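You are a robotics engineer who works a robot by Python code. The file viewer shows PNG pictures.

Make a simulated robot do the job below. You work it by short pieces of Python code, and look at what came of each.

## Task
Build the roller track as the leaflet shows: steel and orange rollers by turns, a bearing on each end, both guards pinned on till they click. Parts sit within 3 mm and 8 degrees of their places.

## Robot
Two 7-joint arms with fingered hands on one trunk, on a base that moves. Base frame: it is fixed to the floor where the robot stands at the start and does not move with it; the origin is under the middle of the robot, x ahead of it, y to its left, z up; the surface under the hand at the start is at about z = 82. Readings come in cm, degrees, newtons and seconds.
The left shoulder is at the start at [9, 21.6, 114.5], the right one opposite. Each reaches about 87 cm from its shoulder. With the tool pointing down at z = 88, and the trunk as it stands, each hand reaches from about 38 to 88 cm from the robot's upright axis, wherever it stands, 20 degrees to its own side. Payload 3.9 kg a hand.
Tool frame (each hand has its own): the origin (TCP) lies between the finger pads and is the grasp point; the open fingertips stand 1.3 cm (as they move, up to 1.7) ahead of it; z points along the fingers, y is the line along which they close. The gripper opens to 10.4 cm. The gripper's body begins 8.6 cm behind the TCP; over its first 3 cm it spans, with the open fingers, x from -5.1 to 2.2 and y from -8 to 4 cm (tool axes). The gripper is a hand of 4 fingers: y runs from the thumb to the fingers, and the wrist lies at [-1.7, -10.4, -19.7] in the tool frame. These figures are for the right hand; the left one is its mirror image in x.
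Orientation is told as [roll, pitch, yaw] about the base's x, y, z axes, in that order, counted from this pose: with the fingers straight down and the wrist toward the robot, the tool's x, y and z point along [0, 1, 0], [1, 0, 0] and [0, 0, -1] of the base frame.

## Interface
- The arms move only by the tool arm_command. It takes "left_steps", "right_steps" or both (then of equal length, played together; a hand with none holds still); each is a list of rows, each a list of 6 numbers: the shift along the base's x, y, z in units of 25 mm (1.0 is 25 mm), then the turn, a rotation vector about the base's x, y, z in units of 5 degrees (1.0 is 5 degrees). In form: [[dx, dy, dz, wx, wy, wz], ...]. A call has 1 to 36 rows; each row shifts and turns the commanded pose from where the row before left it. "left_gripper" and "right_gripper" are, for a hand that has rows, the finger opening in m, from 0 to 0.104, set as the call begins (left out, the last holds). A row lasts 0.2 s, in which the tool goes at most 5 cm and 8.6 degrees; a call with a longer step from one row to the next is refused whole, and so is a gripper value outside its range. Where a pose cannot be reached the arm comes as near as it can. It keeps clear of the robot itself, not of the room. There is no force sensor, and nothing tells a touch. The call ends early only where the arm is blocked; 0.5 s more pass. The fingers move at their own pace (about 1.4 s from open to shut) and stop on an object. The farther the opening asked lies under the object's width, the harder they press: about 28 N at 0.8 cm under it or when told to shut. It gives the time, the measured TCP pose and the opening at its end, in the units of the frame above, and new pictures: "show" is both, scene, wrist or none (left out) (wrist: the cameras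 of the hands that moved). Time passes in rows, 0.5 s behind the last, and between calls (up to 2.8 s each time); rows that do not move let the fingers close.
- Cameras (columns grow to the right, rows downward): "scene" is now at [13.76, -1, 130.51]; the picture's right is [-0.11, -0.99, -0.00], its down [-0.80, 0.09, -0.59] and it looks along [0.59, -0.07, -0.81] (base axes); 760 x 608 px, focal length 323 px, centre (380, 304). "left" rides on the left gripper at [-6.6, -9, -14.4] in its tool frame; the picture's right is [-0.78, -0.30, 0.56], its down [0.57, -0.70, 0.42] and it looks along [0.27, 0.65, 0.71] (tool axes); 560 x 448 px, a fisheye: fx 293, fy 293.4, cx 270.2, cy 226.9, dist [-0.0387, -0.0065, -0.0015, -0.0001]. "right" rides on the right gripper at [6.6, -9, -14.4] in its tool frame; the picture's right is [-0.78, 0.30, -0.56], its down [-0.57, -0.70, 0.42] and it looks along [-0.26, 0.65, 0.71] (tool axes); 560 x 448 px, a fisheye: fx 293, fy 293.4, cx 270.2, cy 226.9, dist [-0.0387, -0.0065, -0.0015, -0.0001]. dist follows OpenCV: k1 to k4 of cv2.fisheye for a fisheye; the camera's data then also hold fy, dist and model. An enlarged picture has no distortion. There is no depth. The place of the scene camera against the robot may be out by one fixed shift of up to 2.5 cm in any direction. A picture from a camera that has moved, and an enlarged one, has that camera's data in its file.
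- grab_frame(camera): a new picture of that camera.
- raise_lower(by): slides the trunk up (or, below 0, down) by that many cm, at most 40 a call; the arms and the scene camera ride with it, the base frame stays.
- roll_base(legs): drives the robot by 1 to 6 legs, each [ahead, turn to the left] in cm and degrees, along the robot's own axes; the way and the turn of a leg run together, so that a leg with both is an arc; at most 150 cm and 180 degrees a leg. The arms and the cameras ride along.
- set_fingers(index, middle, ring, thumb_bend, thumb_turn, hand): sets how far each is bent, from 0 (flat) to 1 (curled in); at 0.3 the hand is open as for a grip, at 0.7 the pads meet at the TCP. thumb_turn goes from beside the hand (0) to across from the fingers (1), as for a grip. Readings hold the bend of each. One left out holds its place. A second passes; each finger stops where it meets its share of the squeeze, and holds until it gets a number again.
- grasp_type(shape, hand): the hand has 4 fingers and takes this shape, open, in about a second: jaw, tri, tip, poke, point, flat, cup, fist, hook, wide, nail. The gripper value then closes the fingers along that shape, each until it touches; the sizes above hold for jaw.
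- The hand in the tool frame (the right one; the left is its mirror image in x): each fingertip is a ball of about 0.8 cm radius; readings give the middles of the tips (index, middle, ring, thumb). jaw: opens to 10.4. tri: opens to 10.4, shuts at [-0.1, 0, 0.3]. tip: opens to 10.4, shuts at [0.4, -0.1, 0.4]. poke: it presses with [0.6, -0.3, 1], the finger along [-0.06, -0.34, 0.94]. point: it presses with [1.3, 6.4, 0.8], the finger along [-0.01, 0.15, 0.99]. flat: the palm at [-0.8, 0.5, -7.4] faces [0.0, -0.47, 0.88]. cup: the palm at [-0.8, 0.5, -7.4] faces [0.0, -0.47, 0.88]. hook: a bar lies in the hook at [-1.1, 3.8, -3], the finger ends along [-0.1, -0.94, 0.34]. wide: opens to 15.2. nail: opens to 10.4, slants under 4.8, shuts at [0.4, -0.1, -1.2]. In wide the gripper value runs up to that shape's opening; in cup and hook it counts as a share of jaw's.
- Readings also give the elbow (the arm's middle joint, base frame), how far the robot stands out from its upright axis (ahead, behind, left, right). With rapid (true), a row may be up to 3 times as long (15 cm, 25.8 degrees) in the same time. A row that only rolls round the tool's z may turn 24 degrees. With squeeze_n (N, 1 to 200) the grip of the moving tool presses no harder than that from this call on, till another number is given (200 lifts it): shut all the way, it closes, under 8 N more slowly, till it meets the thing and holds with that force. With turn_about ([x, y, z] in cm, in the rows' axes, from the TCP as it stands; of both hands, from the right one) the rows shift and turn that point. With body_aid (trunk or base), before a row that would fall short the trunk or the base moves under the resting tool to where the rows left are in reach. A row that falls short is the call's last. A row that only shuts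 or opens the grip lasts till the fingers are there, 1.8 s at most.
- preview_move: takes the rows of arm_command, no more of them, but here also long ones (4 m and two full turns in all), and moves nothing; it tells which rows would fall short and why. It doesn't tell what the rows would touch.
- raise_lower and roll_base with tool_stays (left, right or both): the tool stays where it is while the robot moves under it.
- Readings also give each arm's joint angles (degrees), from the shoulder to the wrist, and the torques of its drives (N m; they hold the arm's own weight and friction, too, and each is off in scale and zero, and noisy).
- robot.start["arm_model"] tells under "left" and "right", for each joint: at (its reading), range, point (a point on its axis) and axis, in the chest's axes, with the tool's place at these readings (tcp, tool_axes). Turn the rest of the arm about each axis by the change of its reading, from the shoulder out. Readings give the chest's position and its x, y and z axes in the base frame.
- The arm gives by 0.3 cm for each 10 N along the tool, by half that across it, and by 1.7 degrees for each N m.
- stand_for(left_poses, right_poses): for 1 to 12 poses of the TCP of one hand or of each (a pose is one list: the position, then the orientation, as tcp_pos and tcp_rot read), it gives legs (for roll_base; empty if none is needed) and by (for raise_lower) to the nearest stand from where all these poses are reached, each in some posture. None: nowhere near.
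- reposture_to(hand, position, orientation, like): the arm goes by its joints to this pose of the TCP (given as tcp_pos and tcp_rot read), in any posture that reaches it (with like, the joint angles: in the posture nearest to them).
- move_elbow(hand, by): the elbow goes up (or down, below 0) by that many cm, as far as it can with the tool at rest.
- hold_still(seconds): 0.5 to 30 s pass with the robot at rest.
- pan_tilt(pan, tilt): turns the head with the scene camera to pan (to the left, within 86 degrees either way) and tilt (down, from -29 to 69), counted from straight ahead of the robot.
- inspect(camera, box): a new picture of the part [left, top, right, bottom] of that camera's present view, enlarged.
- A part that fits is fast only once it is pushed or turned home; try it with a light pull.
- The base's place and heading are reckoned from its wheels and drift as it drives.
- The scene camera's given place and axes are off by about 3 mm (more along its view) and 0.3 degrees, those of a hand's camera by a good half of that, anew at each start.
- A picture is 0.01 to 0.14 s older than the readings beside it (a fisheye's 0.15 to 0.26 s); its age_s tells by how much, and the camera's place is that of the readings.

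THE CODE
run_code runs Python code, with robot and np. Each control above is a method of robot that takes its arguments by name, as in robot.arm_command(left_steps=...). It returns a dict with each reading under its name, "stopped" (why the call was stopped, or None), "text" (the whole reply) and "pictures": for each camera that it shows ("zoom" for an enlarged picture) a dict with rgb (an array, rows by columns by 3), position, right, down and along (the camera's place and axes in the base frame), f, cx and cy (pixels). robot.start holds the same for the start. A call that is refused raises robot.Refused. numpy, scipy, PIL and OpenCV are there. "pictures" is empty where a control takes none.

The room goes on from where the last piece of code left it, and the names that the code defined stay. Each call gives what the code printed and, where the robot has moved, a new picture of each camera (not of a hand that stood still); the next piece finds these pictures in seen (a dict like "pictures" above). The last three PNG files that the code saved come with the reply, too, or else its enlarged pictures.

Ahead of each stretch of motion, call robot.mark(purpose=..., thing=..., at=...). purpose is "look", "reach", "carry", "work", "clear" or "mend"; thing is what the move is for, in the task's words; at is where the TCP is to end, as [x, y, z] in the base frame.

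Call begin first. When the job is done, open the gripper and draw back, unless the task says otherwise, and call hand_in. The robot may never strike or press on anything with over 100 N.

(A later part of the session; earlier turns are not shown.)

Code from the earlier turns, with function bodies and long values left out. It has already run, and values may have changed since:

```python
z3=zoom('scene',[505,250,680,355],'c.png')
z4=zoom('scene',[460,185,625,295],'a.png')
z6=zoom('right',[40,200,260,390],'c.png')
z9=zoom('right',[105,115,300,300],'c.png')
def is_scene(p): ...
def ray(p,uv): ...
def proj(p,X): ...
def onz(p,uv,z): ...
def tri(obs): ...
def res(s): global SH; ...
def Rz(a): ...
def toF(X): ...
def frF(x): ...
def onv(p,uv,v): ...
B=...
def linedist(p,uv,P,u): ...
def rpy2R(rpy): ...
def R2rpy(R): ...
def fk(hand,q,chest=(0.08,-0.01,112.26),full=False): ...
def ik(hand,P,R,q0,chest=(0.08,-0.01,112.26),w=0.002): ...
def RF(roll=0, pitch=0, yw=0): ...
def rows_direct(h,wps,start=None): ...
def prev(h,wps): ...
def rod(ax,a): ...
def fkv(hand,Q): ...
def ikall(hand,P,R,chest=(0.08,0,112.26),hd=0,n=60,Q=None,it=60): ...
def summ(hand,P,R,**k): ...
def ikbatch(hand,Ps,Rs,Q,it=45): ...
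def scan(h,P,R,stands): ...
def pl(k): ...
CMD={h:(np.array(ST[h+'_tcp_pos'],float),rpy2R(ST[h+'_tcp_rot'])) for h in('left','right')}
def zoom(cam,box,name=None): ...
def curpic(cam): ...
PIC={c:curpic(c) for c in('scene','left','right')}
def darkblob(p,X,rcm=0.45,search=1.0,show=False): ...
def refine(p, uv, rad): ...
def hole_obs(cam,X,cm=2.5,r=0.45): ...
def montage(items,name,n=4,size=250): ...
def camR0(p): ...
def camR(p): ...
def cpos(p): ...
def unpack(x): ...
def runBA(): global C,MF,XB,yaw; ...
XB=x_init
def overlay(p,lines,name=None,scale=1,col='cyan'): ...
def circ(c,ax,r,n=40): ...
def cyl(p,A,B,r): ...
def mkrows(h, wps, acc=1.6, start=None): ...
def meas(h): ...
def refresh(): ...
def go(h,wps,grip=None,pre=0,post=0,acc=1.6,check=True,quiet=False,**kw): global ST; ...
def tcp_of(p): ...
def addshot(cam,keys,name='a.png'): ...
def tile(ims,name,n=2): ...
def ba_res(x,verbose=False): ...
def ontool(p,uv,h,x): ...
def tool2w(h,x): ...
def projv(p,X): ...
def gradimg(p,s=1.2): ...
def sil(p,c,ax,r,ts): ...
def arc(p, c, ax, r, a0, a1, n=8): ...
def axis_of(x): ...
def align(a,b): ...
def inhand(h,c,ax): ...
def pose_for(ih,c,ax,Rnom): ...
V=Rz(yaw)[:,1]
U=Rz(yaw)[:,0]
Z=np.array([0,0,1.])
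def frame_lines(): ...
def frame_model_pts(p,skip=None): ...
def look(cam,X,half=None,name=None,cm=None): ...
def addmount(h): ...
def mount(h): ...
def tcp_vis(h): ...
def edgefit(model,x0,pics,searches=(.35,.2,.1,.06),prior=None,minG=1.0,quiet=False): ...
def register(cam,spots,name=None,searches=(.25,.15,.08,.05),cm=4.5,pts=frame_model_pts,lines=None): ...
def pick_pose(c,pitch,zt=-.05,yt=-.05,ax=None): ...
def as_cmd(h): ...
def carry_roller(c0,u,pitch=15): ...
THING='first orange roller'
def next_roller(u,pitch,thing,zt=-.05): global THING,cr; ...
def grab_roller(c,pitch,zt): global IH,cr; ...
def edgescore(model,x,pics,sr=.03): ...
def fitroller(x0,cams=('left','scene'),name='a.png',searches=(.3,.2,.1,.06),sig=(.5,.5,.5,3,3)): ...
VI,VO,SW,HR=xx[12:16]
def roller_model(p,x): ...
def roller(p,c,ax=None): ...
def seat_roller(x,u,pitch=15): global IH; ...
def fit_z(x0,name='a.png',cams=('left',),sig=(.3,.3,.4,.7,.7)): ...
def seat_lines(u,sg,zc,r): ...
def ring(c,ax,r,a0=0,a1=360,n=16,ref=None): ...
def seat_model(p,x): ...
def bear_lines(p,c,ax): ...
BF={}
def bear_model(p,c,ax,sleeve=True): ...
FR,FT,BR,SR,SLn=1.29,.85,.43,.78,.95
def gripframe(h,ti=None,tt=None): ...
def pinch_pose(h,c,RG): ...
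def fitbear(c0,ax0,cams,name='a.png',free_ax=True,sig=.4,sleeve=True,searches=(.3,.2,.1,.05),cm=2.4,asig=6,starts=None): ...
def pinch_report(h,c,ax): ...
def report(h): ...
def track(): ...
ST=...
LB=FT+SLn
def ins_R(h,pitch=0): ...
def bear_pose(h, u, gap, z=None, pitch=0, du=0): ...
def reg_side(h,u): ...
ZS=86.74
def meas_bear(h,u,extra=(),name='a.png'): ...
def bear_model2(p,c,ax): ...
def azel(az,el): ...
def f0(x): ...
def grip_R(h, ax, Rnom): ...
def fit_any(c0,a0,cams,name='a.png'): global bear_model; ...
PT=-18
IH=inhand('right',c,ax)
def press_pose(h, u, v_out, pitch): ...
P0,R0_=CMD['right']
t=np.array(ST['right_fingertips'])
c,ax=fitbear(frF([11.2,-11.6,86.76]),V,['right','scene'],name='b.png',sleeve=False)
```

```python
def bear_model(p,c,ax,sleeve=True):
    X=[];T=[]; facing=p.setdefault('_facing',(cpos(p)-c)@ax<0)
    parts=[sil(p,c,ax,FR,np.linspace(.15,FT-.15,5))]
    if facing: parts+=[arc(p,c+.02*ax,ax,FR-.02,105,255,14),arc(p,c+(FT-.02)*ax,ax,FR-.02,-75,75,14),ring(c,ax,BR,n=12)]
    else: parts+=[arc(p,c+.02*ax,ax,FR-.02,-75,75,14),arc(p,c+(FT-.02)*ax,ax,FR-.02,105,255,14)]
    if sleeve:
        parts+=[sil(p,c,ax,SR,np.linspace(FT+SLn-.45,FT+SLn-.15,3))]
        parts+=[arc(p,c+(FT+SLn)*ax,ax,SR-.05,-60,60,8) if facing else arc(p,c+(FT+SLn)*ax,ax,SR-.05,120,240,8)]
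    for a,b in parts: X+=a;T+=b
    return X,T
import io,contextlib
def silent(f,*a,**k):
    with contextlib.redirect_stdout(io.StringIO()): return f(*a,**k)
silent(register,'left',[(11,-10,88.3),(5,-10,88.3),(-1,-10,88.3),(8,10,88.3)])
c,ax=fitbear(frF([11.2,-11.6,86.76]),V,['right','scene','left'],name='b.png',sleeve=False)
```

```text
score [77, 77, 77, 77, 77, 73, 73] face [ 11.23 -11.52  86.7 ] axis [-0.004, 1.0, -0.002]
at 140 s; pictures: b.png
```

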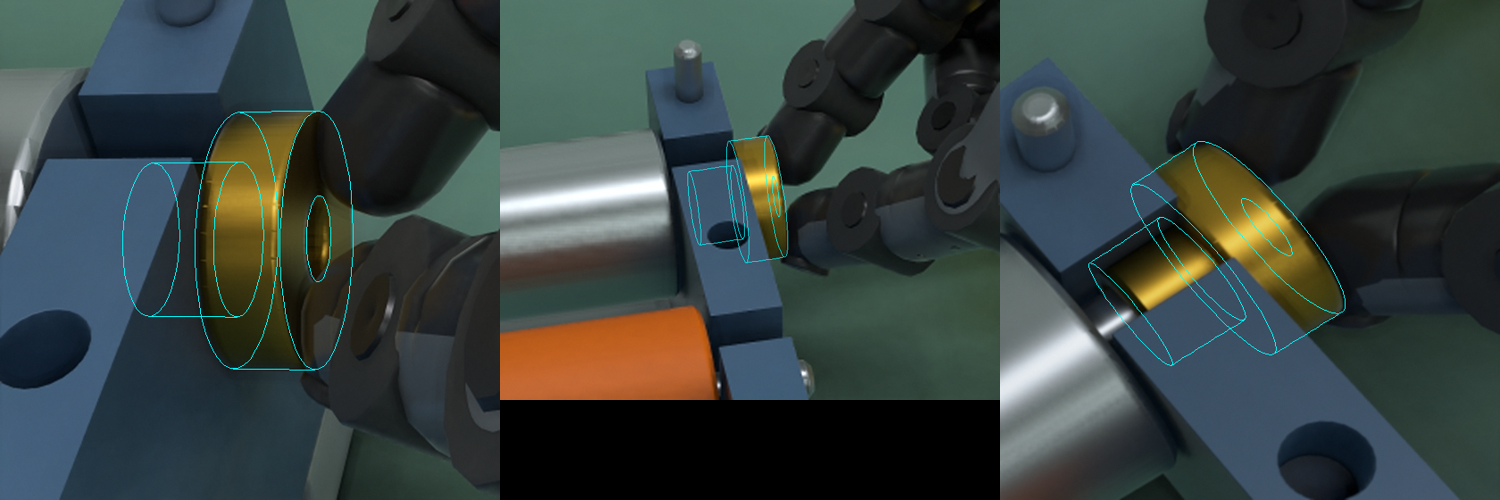

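```python
R0e=Rz(np.radians(XB[2])); toF0=lambda X:R0e.T@(np.array(X)-[XB[0],XB[1],0])
for q in(z4,z9,z3,z6): q.pop('_d',None)
for o in([(z4,(268,435)),(z9,(105,301))],[(z4,(300,494)),(z9,(66,348))],[(z4,(719,433)),(z9,(380,512))]): print(toF0(tri(o)[0]))
PINF=[toF0(tri(B[k])[0]) for k in('p1','p2','p3','p4')]; print(PINF)
def hand_spheres(h,w):
    s=1 if h=='right' else -1; yi=w/2+.72; yt=w/2+.95
    ti=np.array([.93,yi,.44]); tt=np.array([0,-yt,.3])
    chains=[[(ti,.75),(ti+[.1,.93,-1.27],1.),(ti+[.35,1.2,-3.95],1.05),(np.array([1.5,2,-7.5]),1.3)],
            [(tt+[0,-.6,.7],.5),(tt,.85),(tt+[0,-.62,-1.55],1.05),(tt+[.2,-1.1,-4.6],1.3),(np.array([0,-5,-9]),2)],
            [(np.array([-1.1,2,-7.5]),1.1),(np.array([-1.1,2.6,-2.7]),1.1),(np.array([-1.1,0,-3.1]),1.)],
            [(np.array([-3.3,2,-7.8]),1.1),(np.array([-3.2,2,-3.2]),1.15),(np.array([-3,-.7,-4]),1.)],
            [(np.array([6.6,-9,-14.4]),2.2),(np.array([7.2,-10.5,-16.2]),2.6)],
            [(np.array([-1.5,-2,-9.5]),3.8),(np.array([-1.7,-10.4,-19.7]),5)]]
    out=[]
    for ch in chains:
        for (a,ra),(b,rb) in zip(ch,ch[1:]):
            for t in np.linspace(0,1,6): out.append(np.r_[(a+(b-a)*t)*[s,1,1],ra+(rb-ra)*t])
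    return np.array(out)
def dcyl(Q,c,r,z0,z1):
    a=np.hypot(Q[:,0]-c[0],Q[:,1]-c[1])-r; b=np.maximum(Q[:,2]-z1,z0-Q[:,2]); return np.where((a<0)&(b<0),np.maximum(a,b),np.hypot(np.maximum(a,0),np.maximum(b,0)))
def dbox(Q,lo,hi):
    d=np.maximum(np.array(lo)-Q,Q-np.array(hi)); return np.where((d<0).all(1),d.max(1),np.linalg.norm(np.maximum(d,0),axis=1))
def clearance(h,P,R,w,left_on,guards=(1,2),pins=range(4),frame=True):
    S=hand_spheres(h,w); Q=np.array([toF(P+R@s[:3]) for s in S]); D={}
    for k in left_on: D[k]=dcyl(Q,BF[k],1.3,82,84.35)
    D['block']=dbox(Q,[-2.6,-40.9,82],[.2,-22.6,84.3])
    for i in pins: D['pin%d'%i]=dcyl(Q,PINF[i],.75,84,85.9)
    for g,u in((1,6.47),(2,13.43)):
        if g in guards: D['g%d'%g]=np.minimum(dbox(Q,[u-.9,-45.9,82],[u+2.1,-17.85,85.25]),dbox(Q,[u-.9,-37,82],[u+.6,-26.8,87.4]))
    if frame: D['frame']=dbox(Q,[-14,-10.7,82],[14,10.7,88.5])
    D['table']=Q[:,2]-82.5
    k=min(D,key=lambda k:(D[k]-S[:,3]).min()); return round(float((D[k]-S[:,3]).min()),2),k,int((D[k]-S[:,3]).argmin())
on=['n1','n2','n3','n4','f1','f2','f3','f4','f5']
for k in('n4','f5','f4','n3'):
    on.remove(k); print(k,[(yw,clearance('right',*pinch_pose('right',frF(BF[k])-.25*Z,RF(-45,0,yw)),3.3,on)) for yw in(-45,-30,-15,0,15,30,45)])
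print(on)
for k in('n1','n2','f1','f2','f3'):
    on.remove(k); print(k,[(yw,clearance('left',*pinch_pose('left',frF(BF[k])-.25*Z,RF(45,0,yw)),3.3,on)) for yw in(-150,-135,-120,-105,-90,-75,-60)])
```

```text
[  0.66 -23.06  83.99]
[ -2.48 -23.04  83.92]
[ -2.41 -41.    83.99]
[array([ -1.  , -25.08,  85.57]), array([ -1.04, -29.62,  85.67]), array([ -1.08, -34.19,  85.72]), array([ -1.09, -38.71,  85.76])]
n4 [(-45, (-0.12, 'n3', 29)), (-30, (0.36, 'table', 18)), (-15, (0.36, 'table', 18)), (0, (0.11, 'f4', 5)), (15, (0.27, 'f4', 5)), (30, (0.36, 'table', 18)), (45, (0.34, 'n3', 7))]
f5 [(-45, (0.36, 'table', 18)), (-30, (0.36, 'table', 18)), (-15, (0.36, 'table', 18)), (0, (0.36, 'table', 18)), (15, (0.36, 'table', 18)), (30, (0.36, 'table', 18)), (45, (0.36, 'table', 18))]
f4 [(-45, (-0.4, 'f3', 29)), (-30, (0.1, 'pin2', 10)), (-15, (0.23, 'block', 5)), (0, (0.3, 'block', 5)), (15, (0.36, 'table', 18)), (30, (0.36, 'table', 18)), (45, (0.36, 'table', 18))]
n3 [(-45, (-0.31, 'frame', 71)), (-30, (-1.12, 'frame', 71)), (-15, (0.05, 'f3', 5)), (0, (-0.14, 'f3', 5)), (15, (0.02, 'f3', 4)), (30, (0.36, 'table', 18)), (45, (0.34, 'n2', 7))]
['n1', 'n2', 'f1', 'f2', 'f3']
n1 [(-150, (-2.03, 'frame', 66)), (-135, (0.36, 'table', 18)), (-120, (0.36, 'table', 18)), (-105, (0.07, 'n2', 2)), (-90, (-0.37, 'n2', 3)), (-75, (-0.41, 'n2', 3)), (-60, (-0.16, 'n2', 4))]
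n2 [(-150, (-2.03, 'frame', 66)), (-135, (0.36, 'table', 18)), (-120, (0.36, 'table', 18)), (-105, (0.36, 'table', 18)), (-90, (0.36, 'table', 18)), (-75, (0.36, 'table', 18)), (-60, (0.36, 'table', 18))]
f1 [(-150, (-2.03, 'frame', 66)), (-135, (-2.03, 'frame', 66)), (-120, (0.36, 'table', 18)), (-105, (0.36, 'f2', 4)), (-90, (0.02, 'f2', 5)), (-75, (0.1, 'f2', 5)), (-60, (0.36, 'table', 18))]
f2 [(-150, (-2.03, 'frame', 66)), (-135, (-2.03, 'frame', 66)), (-120, (-0.05, 'f3', 0)), (-105, (-0.67, 'f3', 0)), (-90, (-0.96, 'f3', 0)), (-75, (-0.96, 'f3', 0)), (-60, (-0.77, 'f3', 1))]
f3 [(-150, (-1.84, 'frame', 71)), (-135, (-1.39, 'frame', 71)), (-120, (0.36, 'table', 18)), (-105, (0.36, 'table', 18)), (-90, (0.36, 'table', 18)), (-75, (0.36, 'table', 18)), (-60, (0.36, 'table', 18))]
at 140 s; pictures: none, as the robot has not moved
```

```python
ON=['n1','n2','n3','n4','f1','f2','f3','f4','f5']; ORD={0:'first',1:'second',2:'third',3:'fourth',4:'fifth'}
def reach_bearing(h,k,yw,thing,away=None):
    global THING,CUR
    s=1 if h=='right' else -1; RG=RF(-45*s,0,yw); CUR=(h,k,RG)
    Pg,Rg=pinch_pose(h,frF(BF[k])-.25*Z,RG); P0,R0_=CMD[h]; THING=thing
    robot.mark(purpose='reach',thing=thing,at=Pg.tolist())
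    if away is None: away=[(P0-s*1.4*V+.3*Z,R0_,1.2,.8),(P0-s*2.2*V+6.5*Z,R0_,3,3.5)]
    go(h,away+[(Pg+8*Z,Rg,4.3,3.5),(Pg+1.7*Z,Rg,2.2)],grip=3.55,post=2,acc=1.3)
    refresh(); addmount(h); as_cmd(h); c,ax=fitbear(frF(BF[k]),-Z,[h],free_ax=False,sig=.2)
    print('vs known',toF(c)-BF[k]); return c
def grab_bearing(c,hd=.25,sq=9):
    global IH
    h,k,RG=CUR; Pg,Rg=pinch_pose(h,c-hd*Z,RG)
    go(h,[(Pg,Rg,.9)],acc=.8,post=1,quiet=True)
    go(h,[],grip=0,post=3,squeeze_n=sq)
    refresh(); as_cmd(h); c,ax=fitbear(c,-Z,[h],asig=3); pinch_report(h,c,ax); IH=inhand(h,c,ax)
    if k in ON: ON.remove(k)
    return c,ax
c=reach_bearing('right','n4',26,'second right bearing')
```

```text
right F [-12.37 -36.62  86.3 ] err [-0.06  0.04 -0.06] [-0.22 -0.12 -0.27] w 3.67 stop None t 145.0 chest 119.09 29.6
  q [4.1, 73.6, -47.5, 124.6, -22.1, -60.3, 51.7] tq [9.42, 7.1, 6.06, 5.39, -1.49, -0.1, 0.02] tips [0.87, 2.42, 0.41] [0.13, -2.72, 0.33]
score [63, 63, 63, 63, 62, 62, 62] face [-12.34 -36.66  84.33] axis [0.0, 0.0, -1.0]
vs known [-0.04 -0.06 -0.02]
at 145 s; pictures: scene, right, a.png
```

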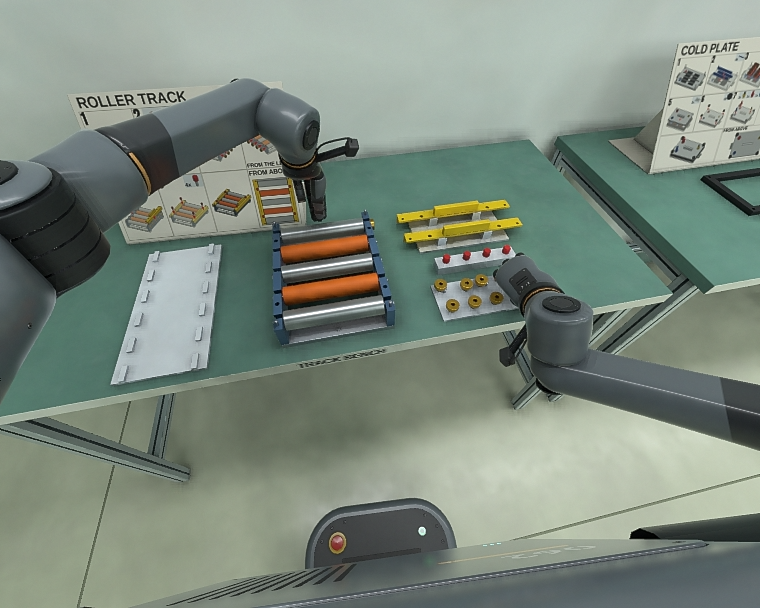

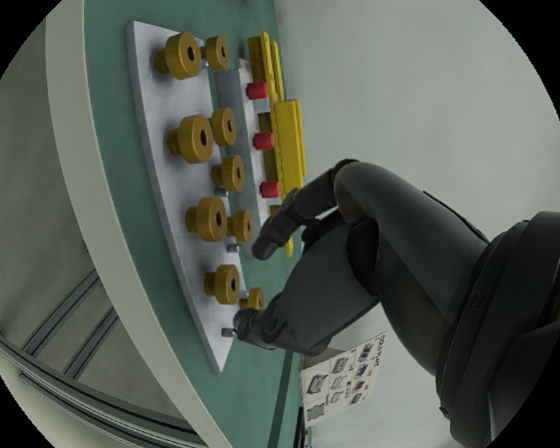

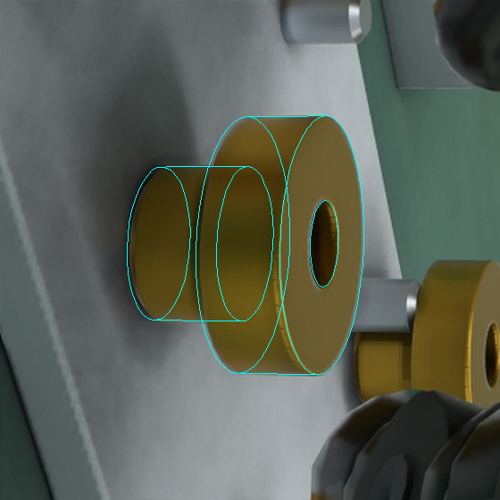

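```python
c,ax=grab_bearing(c)
```

```text
right F [-12.32 -36.75  84.67] err [ 0.03 -0.02  0.03] [-0.13 -0.09 -0.25] w 1.78 stop None t 147.8 chest 119.09 29.6
  q [3.6, 71.5, -48.5, 122.0, -24.6, -59.2, 52.6] tq [9.41, 6.69, 6.05, 5.12, -1.67, -0.26, 0.04] tips [0.83, 1.41, 0.39] [-0.11, -1.97, 0.3]
score [51, 51, 51, 51, 51, 51, 20] face [-12.34 -36.78  84.37] axis [-0.042, -0.025, -0.999]
depth of tips 0.24 0.32 mid off (F) [ 0.    0.11 -0.29] axis in tool [ 0.67 -0.23  0.71] face in tool [ 0.15 -0.06  0.22]
at 148 s; pictures: scene, right, a.png
```

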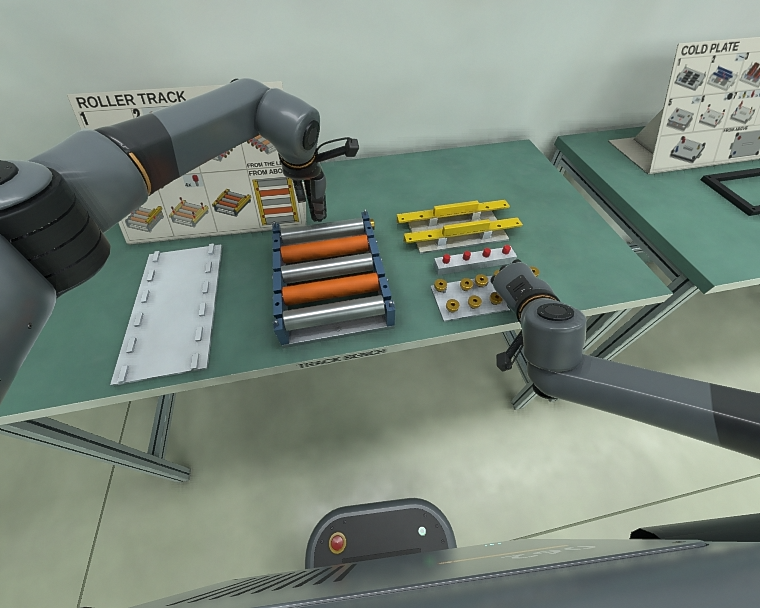

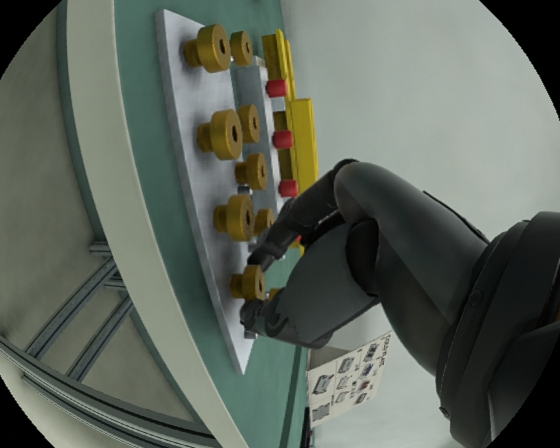

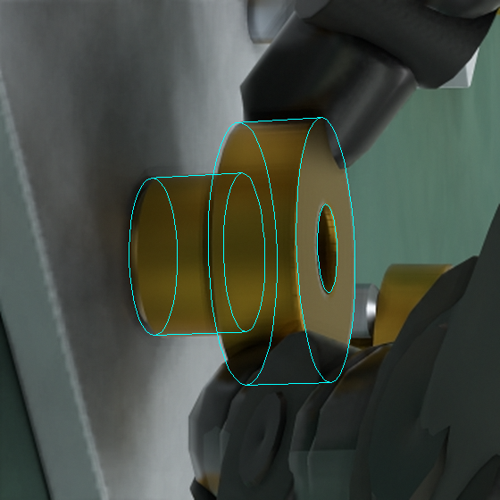

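```python
def bring_bearing(h,u,extra=()):
    s=1 if h=='right' else -1; P0,R0_=CMD[h]
    print('clear',clearance(h,*bear_pose(h,u,1.0,pitch=PT),2.4,ON,frame=False))
    robot.mark(purpose='carry',thing=THING,at=bear_pose(h,u,-.5,pitch=PT)[0].tolist())
    go(h,[(P0+1.8*Z,R0_,.7,.6),(P0+7.5*Z,R0_,3,4),(*bear_pose(h,u,2.2,92.5,pitch=PT),3.6,3),(*bear_pose(h,u+.02,.95,pitch=PT),1.8)],acc=1.0,post=2)
    c,ax=meas_b(h,u,extra); return c,ax
def meas_b(h,u,extra=(),name='a.png'):
    refresh(); silent(reg_side,h,u)
    s=-1 if h=='right' else 1
    for e in extra: silent(register,e,[(11,10*s,88.3),(5,10*s,88.3),(-1,10*s,88.3),(-7,10*s,88.3),(8,-10*s,88.3)])
    P,R=CMD[h]; c,ax=fitbear(P+R@IH[0],R@IH[1],[h,'scene']+list(extra),name=name)
    e=toF(c+LB*ax); print('SLEEVE END du %.2f dz %.2f gap %.2f'%(e[0]-u,e[2]-ZS,s*e[1]-VO),'inhand',inhand(h,c,ax),'reg',PIC[h]['_d']); return c,ax
c,ax=bring_bearing('right',5.6,['left'])
```

```text
clear (0.42, 'g1', 59)
right F [  5.58 -13.58  86.7 ] err [-0.03  0.13 -0.09] [-0.05 -0.27 -0.15] w 1.86 stop None t 153.2 chest 119.15 29.6
  q [21.7, 34.1, -36.2, 93.6, 30.0, -25.3, 65.7] tq [16.54, 3.09, 5.9, 7.67, -1.59, 1.2, 0.04] tips [0.83, 1.41, 0.39] [-0.11, -1.97, 0.3]
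score [116, 116, 114, 114, 112, 112, 111] face [  5.67 -13.36  86.7 ] axis [0.055, 0.994, -0.098]
SLEEVE END du 0.17 dz -0.21 gap 0.88 inhand (array([ 0.17, -0.04,  0.32]), array([ 0.59, -0.19,  0.78])) reg [ 0.13 -0.11 -0.02  0.   -0.02  0.1 ]
at 153 s; pictures: scene, right, a.png
```

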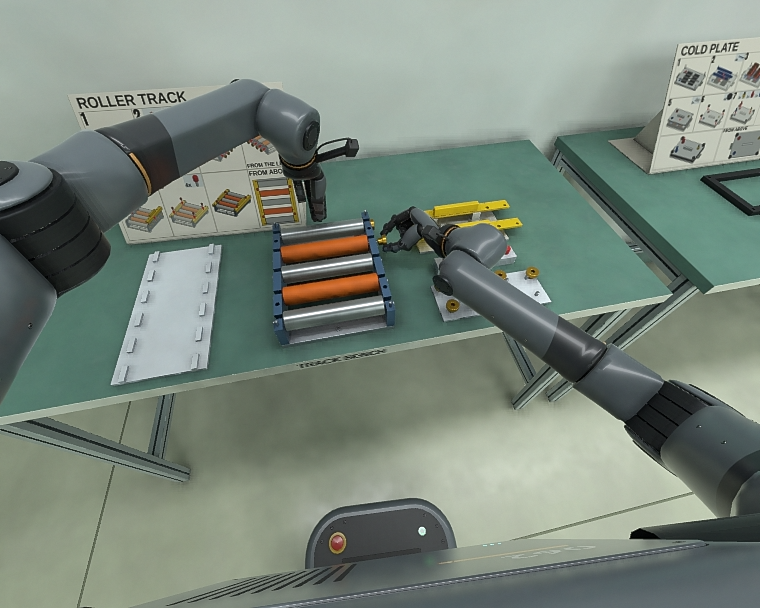

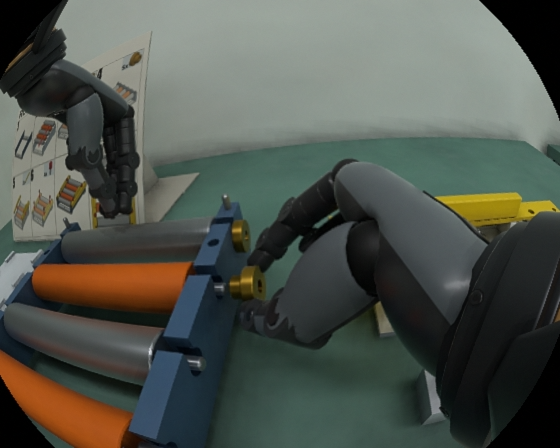

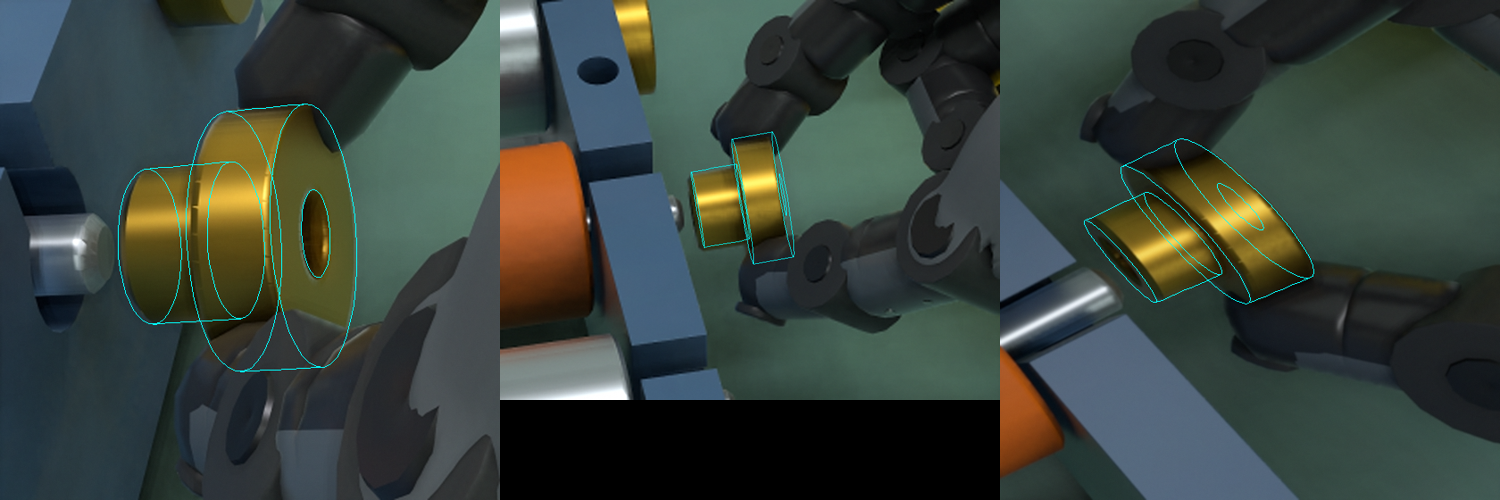

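```python
def insert_bearing(h,u,c,ax,extra=(),deep=-.5,zz=86.77):
    global IH
    IH=inhand(h,c,ax)
    print('clear',clearance(h,*bear_pose(h,u,.72,pitch=PT),2.4,ON,frame=False))
    robot.mark(purpose='work',thing=THING,at=bear_pose(h,u,deep,pitch=PT)[0].tolist())
    go(h,[(*bear_pose(h,u-.01,.7,zz,pitch=PT),.7,.06),(*bear_pose(h,u-.01,deep,zz+.03,pitch=PT),.33)],acc=.45,post=1)
    c,ax=meas_b(h,u,extra); s=-1 if h=='right' else 1
    return c,ax,s*toF(c+LB*ax)[1]-VO
def press_bearing(h,u,extra=(),vo=1.2):
    s=1 if h=='right' else -1; P0,R0_=CMD[h]
    go(h,[(P0-s*.9*V,R0_,.9,.4),(*press_pose(h,u+.05,2.7,PT),.9)],grip=3.1,pre=3,quiet=True)
    go(h,[(*press_pose(h,u+.05,vo,PT),.4)],grip=.3,pre=4,post=1,acc=.45,squeeze_n=25)
    refresh(); silent(reg_side,h,u)
    for e in extra: silent(register,e,[(11,-10*s,88.3),(5,-10*s,88.3),(-1,-10*s,88.3),(-7,-10*s,88.3),(8,10*s,88.3)])
    return fitbear(frF([u,-11.55*s,86.73]),s*V,[h,'scene']+list(extra),name='b.png',sleeve=False)
c,ax,gap=insert_bearing('right',5.6,c,ax,['left'])
if gap<-.33: c,ax=press_bearing('right',5.6,['left'])
```

```text
clear (-0.04, 'g1', 59)
right F [  5.67 -12.43  86.91] err [ 0.12 -0.07  0.06] [-0.09 -0.11 -0.43] w 1.87 stop None t 155.5 chest 119.15 29.6
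  q [24.0, 36.7, -39.5, 92.2, 40.5, -19.3, 62.7] tq [17.39, 3.13, 6.07, 7.48, -1.47, 1.44, 0.1] tips [0.83, 1.41, 0.39] [-0.11, -1.97, 0.3]
score [59, 59, 58, 58, 57, 56, 53] face [  5.23 -12.02  87.  ] axis [0.045, 0.999, 0.008]
SLEEVE END du -0.29 dz 0.27 gap -0.47 inhand (array([ 0.32, -0.35,  0.09]), array([ 0.6 , -0.15,  0.79])) reg [-0.03 -0.12  0.07  0.07  0.03  0.06]
right F [  5.43 -12.98  86.88] err [-0.18 -0.59  0.14] [-0.11 -0.13 -0.07] w 0.43 stop None t 161.5 chest 119.16 29.6
  q [23.8, 35.5, -38.4, 93.5, 33.2, -25.3, 63.5] tq [17.09, 1.11, 4.07, 8.26, -0.86, 1.51, 0.02] tips [0.69, 0.95, 0.44] [-0.12, -0.97, 0.2]
score [78, 77, 77, 77, 77, 77, 68] face [  5.58 -11.51  86.67] axis [-0.005, 1.0, 0.003]
at 162 s; pictures: scene, right, a.png, b.png
```

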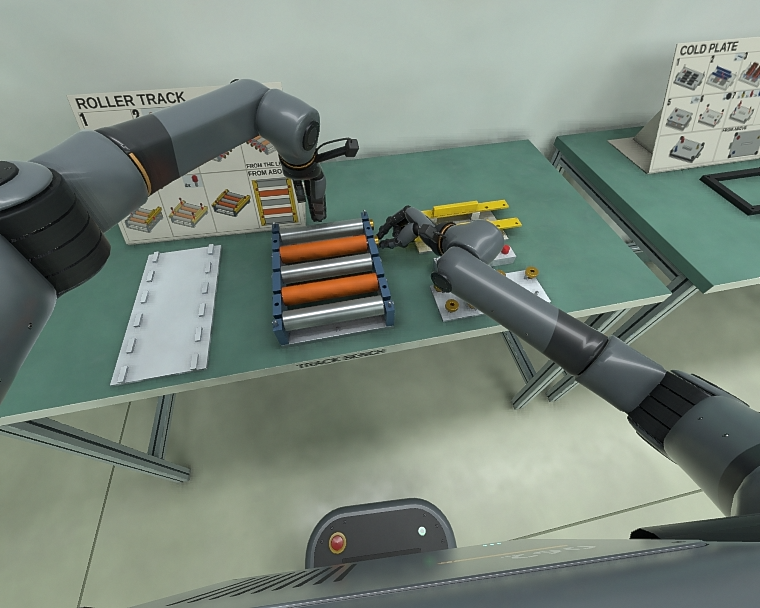

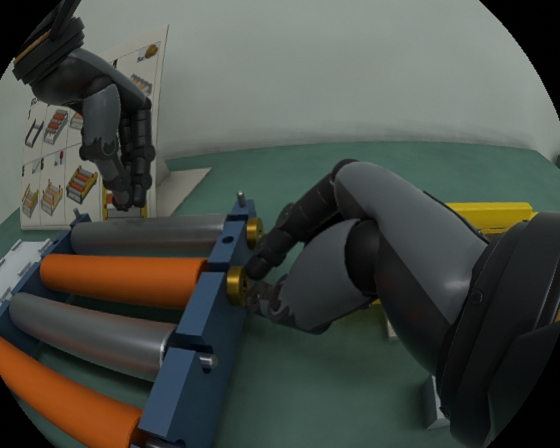

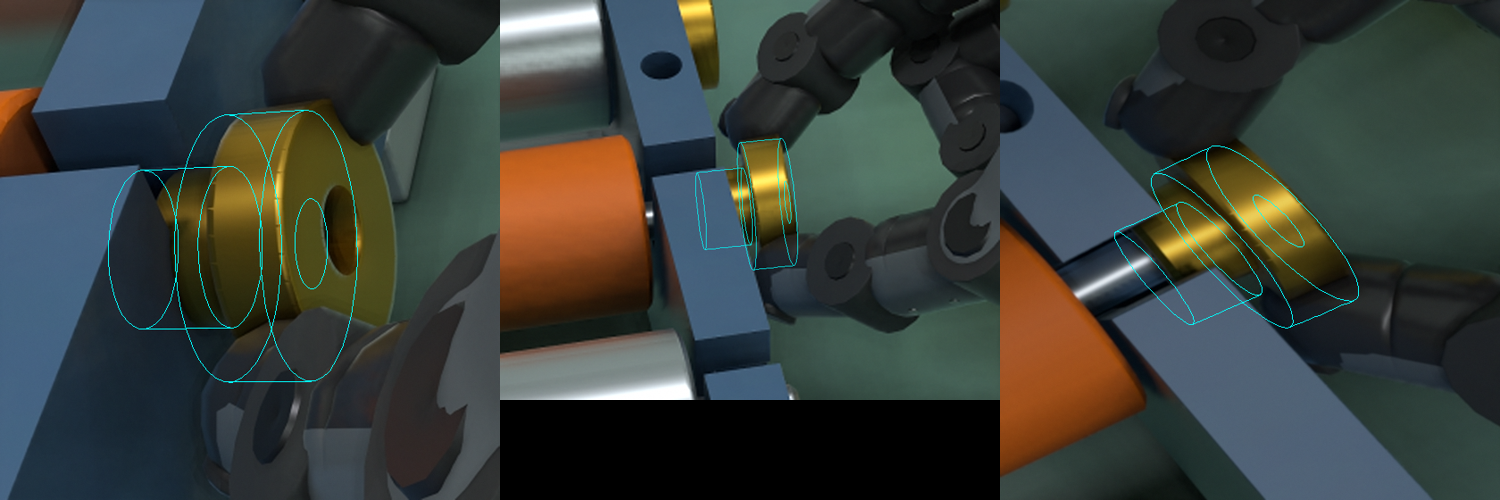

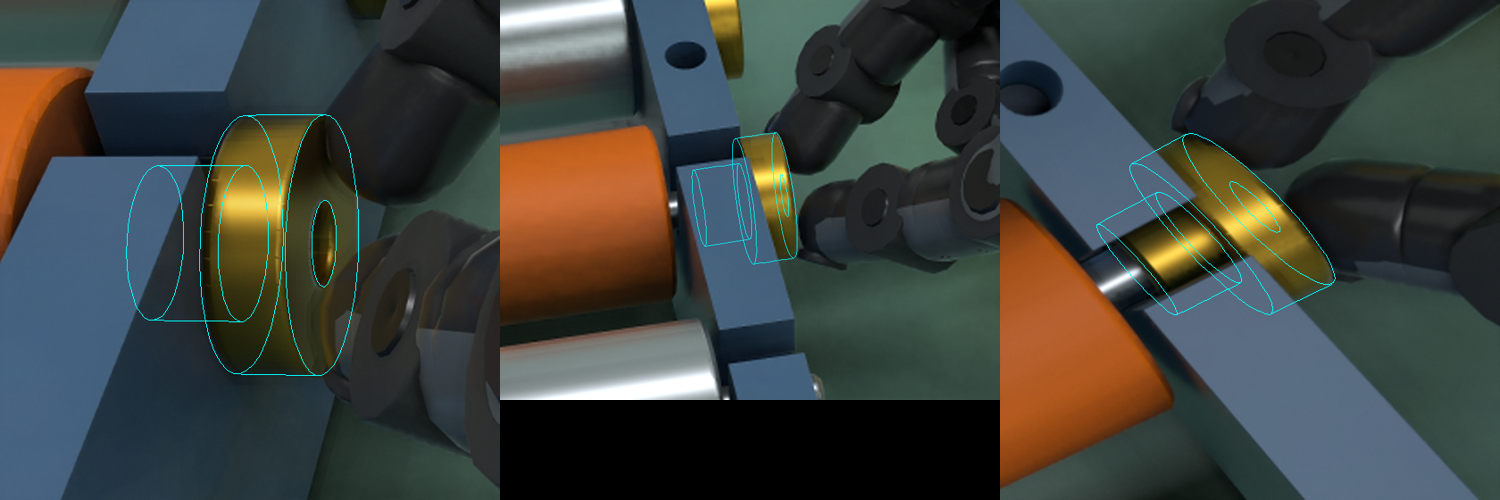

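```python
ZS=86.71
STARTS=[np.zeros(5)]+[np.r_[d,0,0] for d in(.2*U,-.2*U,.2*V,-.2*V,.2*Z,-.2*Z)]+[np.r_[d,a,0] for d in(0*V,.15*V,-.15*V) for a in(7,-7)]
def meas_b(h,u,extra=(),name='a.png'):
    global SCORE
    refresh(); silent(reg_side,h,u)
    s=-1 if h=='right' else 1
    for e in extra: silent(register,e,[(11,10*s,88.3),(5,10*s,88.3),(-1,10*s,88.3),(-7,10*s,88.3),(8,-10*s,88.3)])
    P,R=CMD[h]; c,ax=fitbear(P+R@IH[0],R@IH[1],[h,'scene']+list(extra),name=name,starts=STARTS,asig=10)
    e=toF(c+LB*ax); print('SLEEVE END du %.2f dz %.2f gap %.2f'%(e[0]-u,e[2]-ZS,s*e[1]-VO),'inhand',inhand(h,c,ax),'reg',PIC[h]['_d']); return c,ax
def insert_bearing(h,u,c,ax,extra=(),deep=-.52):
    global IH
    IH=inhand(h,c,ax)
    print('clear',clearance(h,*bear_pose(h,u,.72,pitch=PT),2.4,ON,frame=False))
    robot.mark(purpose='work',thing=THING,at=bear_pose(h,u,deep,pitch=PT)[0].tolist())
    go(h,[(*bear_pose(h,u-.01,.7,ZS+.02,pitch=PT),.8,.06),(*bear_pose(h,u-.01,deep,ZS+.01,pitch=PT),.35)],acc=.5,post=2)
    c,ax=meas_b(h,u,extra); s=-1 if h=='right' else 1; e=toF(c+LB*ax)
    ok=s*e[1]-VO<-.3 and abs(e[0]-u)<.12 and abs(e[2]-ZS)<.14
    return c,ax,ok
c=reach_bearing('right','f5',12,'third right bearing')
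if np.abs(toF(c)-BF['f5']).max()<.3: c,ax=grab_bearing(c)
```

```text
right F [ -7.42 -42.35  86.54] err [ 0.07 -0.15  0.18] [-0.16  0.14  0.35] w 3.63 stop None t 166.0 chest 119.28 29.6
  q [18.7, 70.4, -53.9, 113.1, -11.3, -67.9, 54.6] tq [12.54, 7.61, 6.76, 3.91, -1.6, -0.18, 0.04] tips [0.87, 2.47, 0.39] [-0.02, -2.69, 0.32]
score [57, 57, 57, 57, 57, 57, 57] face [ -7.56 -42.29  84.21] axis [0.0, 0.0, -1.0]
vs known [-0.09 -0.15 -0.14]
right F [ -7.58 -42.51  84.46] err [ 0.01 -0.16 -0.06] [-0.27  0.24  0.23] w 1.9 stop None t 168.7 chest 119.28 29.6
  q [17.8, 68.7, -54.8, 110.4, -13.7, -66.5, 56.0] tq [12.99, 7.04, 6.58, 4.22, -1.84, -0.25, 0.03] tips [0.75, 1.61, 0.4] [-0.07, -1.88, 0.23]
score [46, 46, 46, 46, 46, 46, 23] face [ -7.44 -42.35  84.35] axis [-0.058, -0.019, -0.998]
depth of tips 0.23 0.41 mid off (F) [-0.11  0.06 -0.39] axis in tool [ 0.66 -0.24  0.71] face in tool [0.12 0.1  0.14]
at 169 s; pictures: scene, right, a.png
```

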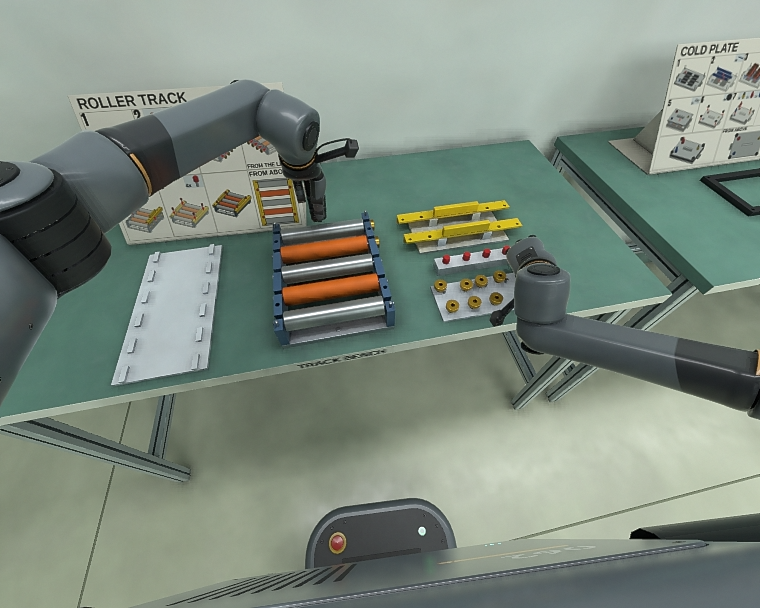

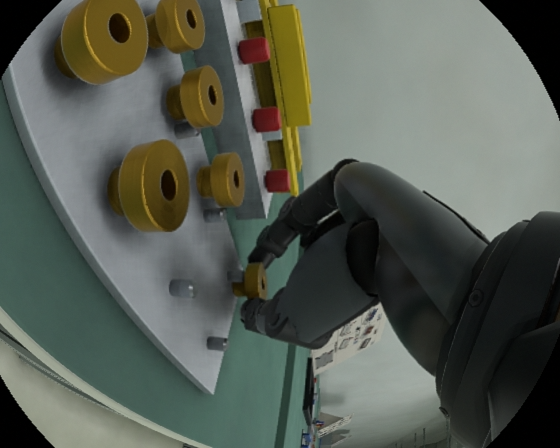

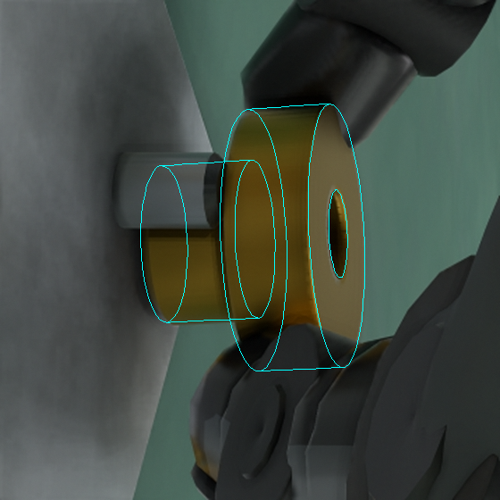

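```python
PT=-15
c,ax=bring_bearing('right',0,['left'])
```

```text
clear (2.71, 'table', 18)
right F [ -0.26 -13.71  86.63] err [-0.14 -0.11 -0.07] [-0.12  0.17  0.25] w 1.88 stop None t 174.0 chest 119.15 29.6
  q [13.9, 39.8, -36.8, 105.7, 23.8, -29.1, 74.3] tq [13.79, 3.61, 5.85, 7.61, -1.56, 1.21, -0.01] tips [0.75, 1.61, 0.4] [-0.03, -1.95, 0.29]
score [118, 118, 118, 118, 118, 118, 117, 117, 117, 117, 117, 117, 117] face [ -0.1  -13.4   86.76] axis [0.024, 0.999, -0.024]
SLEEVE END du -0.06 dz 0.01 gap 0.91 inhand (array([ 0.18, -0.02,  0.11]), array([ 0.65, -0.22,  0.73])) reg [0.01 0.02 0.16 0.08 0.07 0.09]
at 174 s; pictures: scene, right, a.png
```

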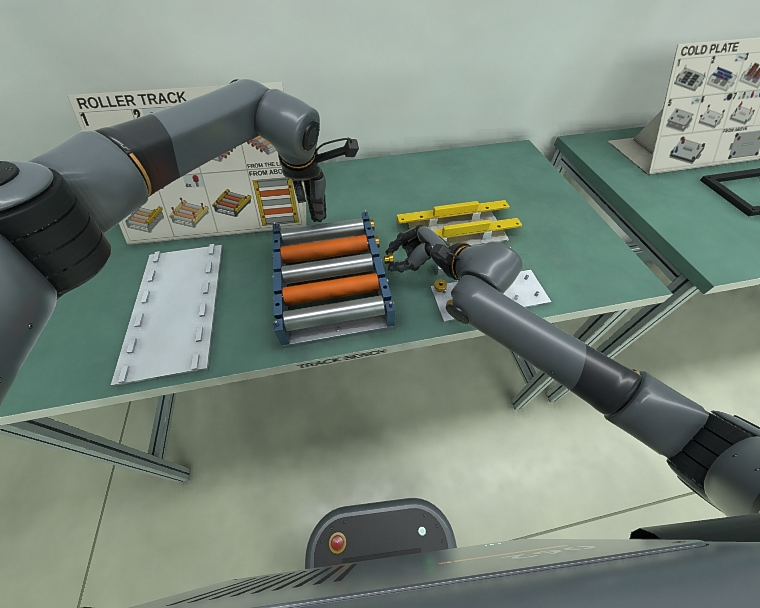

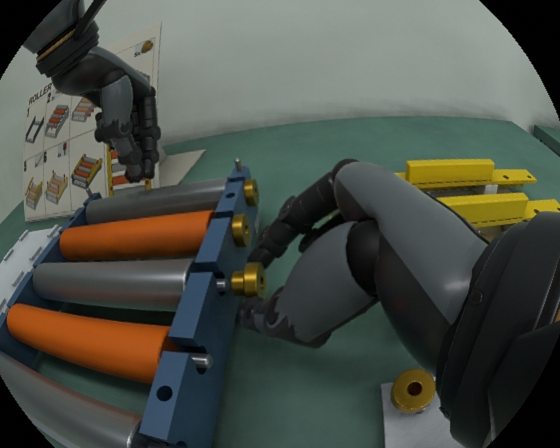

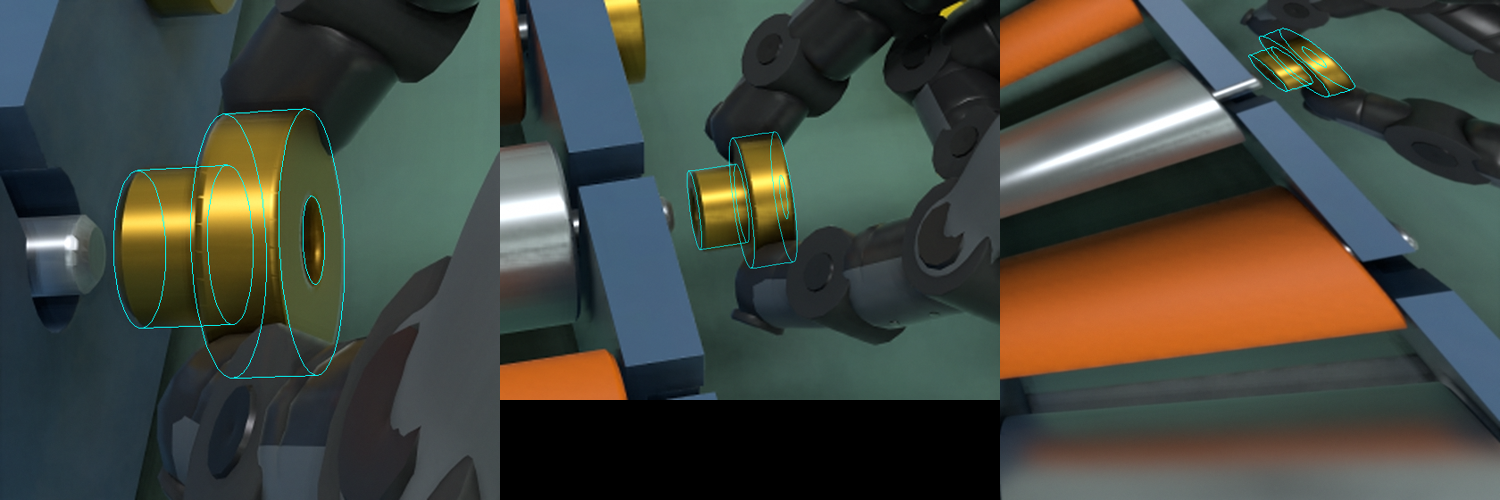

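```python
c,ax,ok=insert_bearing('right',0,c,ax,deep=-.45)
if ok: c,ax=press_bearing('right',0)
```

```text
clear (2.68, 'table', 18)
right F [  0.02 -12.45  86.67] err [ 0.05 -0.21  0.02] [-0.15 -0.1  -0.25] w 1.92 stop None t 175.7 chest 119.15 29.6
  q [14.7, 38.6, -37.5, 104.8, 24.8, -28.0, 73.8] tq [15.54, 2.44, 5.06, 7.7, -1.19, 1.34, -0.02] tips [0.75, 1.46, 0.37] [-0.02, -1.92, 0.24]
score [67, 57, 57, 56, 55, 55, 54, 54, 54, 54, 46, 38, 37] face [ -0.01 -12.22  86.71] axis [0.008, 1.0, 0.005]
SLEEVE END du 0.00 dz 0.01 gap -0.27 inhand (array([ 0.06,  0.02, -0.01]), array([ 0.65, -0.21,  0.73])) reg [ 0.06  0.   -0.15  0.1   0.01  0.01]
at 176 s; pictures: scene, right, a.png
```

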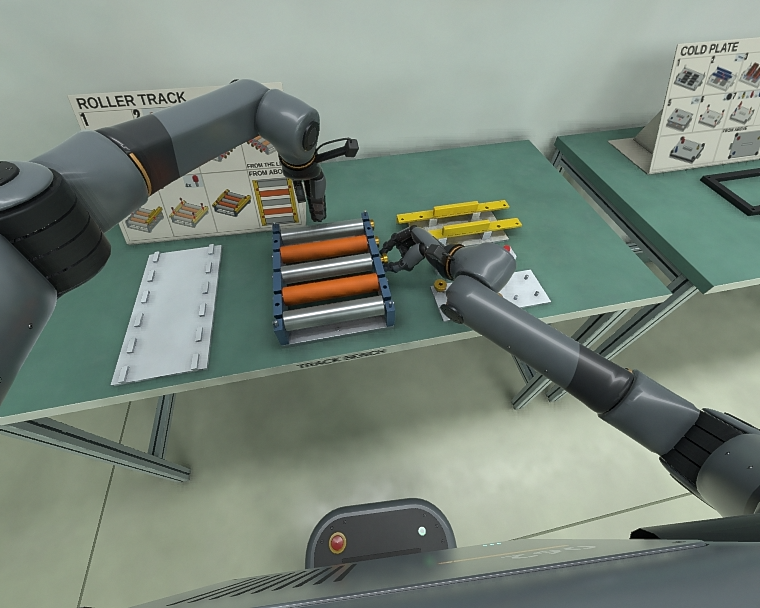

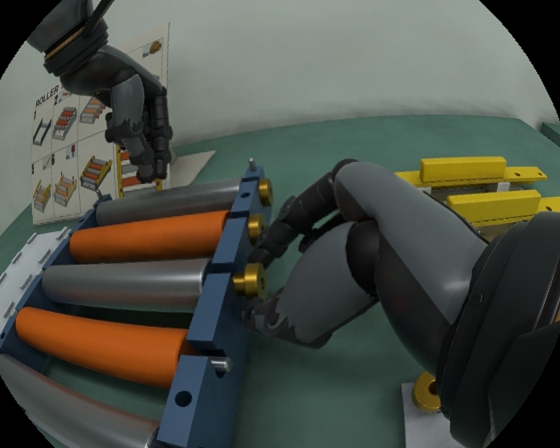

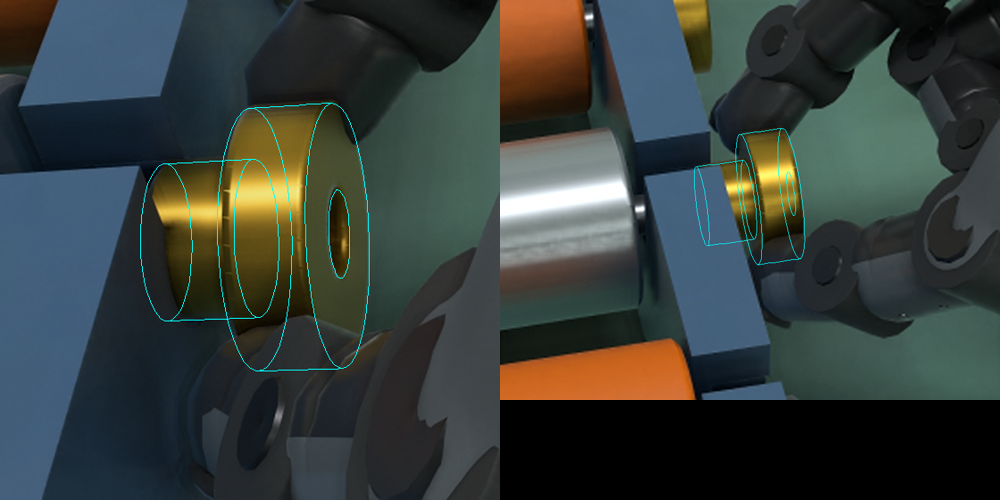

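```python
def press_bearing(h,u,extra=(),vo=1.2):
    s=1 if h=='right' else -1; P0,R0_=CMD[h]
    go(h,[(P0-s*.9*V,R0_,.9,.4),(*press_pose(h,u+.05,2.9,PT),.9)],grip=3.1,pre=3,quiet=True)
    go(h,[(*press_pose(h,u+.05,vo,PT),.4)],grip=.3,pre=4,post=1,acc=.45,squeeze_n=25)
    refresh(); silent(reg_side,h,u)
    return fitbear(frF([u,-11.55*s,86.7]),s*V,[h,'scene'],name='b.png',sleeve=False)
c,ax=press_bearing('right',0)
```

```text
right F [  0.04 -12.83  86.75] err [ 0.03 -0.44  0.03] [ 0.08 -0.01 -0.33] w 0.25 stop None t 181.4 chest 119.16 29.6
  q [17.1, 41.9, -39.8, 105.0, 26.6, -28.0, 73.5] tq [15.21, 1.5, 4.39, 9.1, -0.97, 1.75, 0.02] tips [0.71, 0.82, 0.37] [-0.03, -1.05, 0.34]
score [61, 61, 61, 60, 60, 59, 53] face [  0.02 -11.5   86.71] axis [-0.016, 1.0, 0.005]
at 181 s; pictures: scene, right, b.png
```

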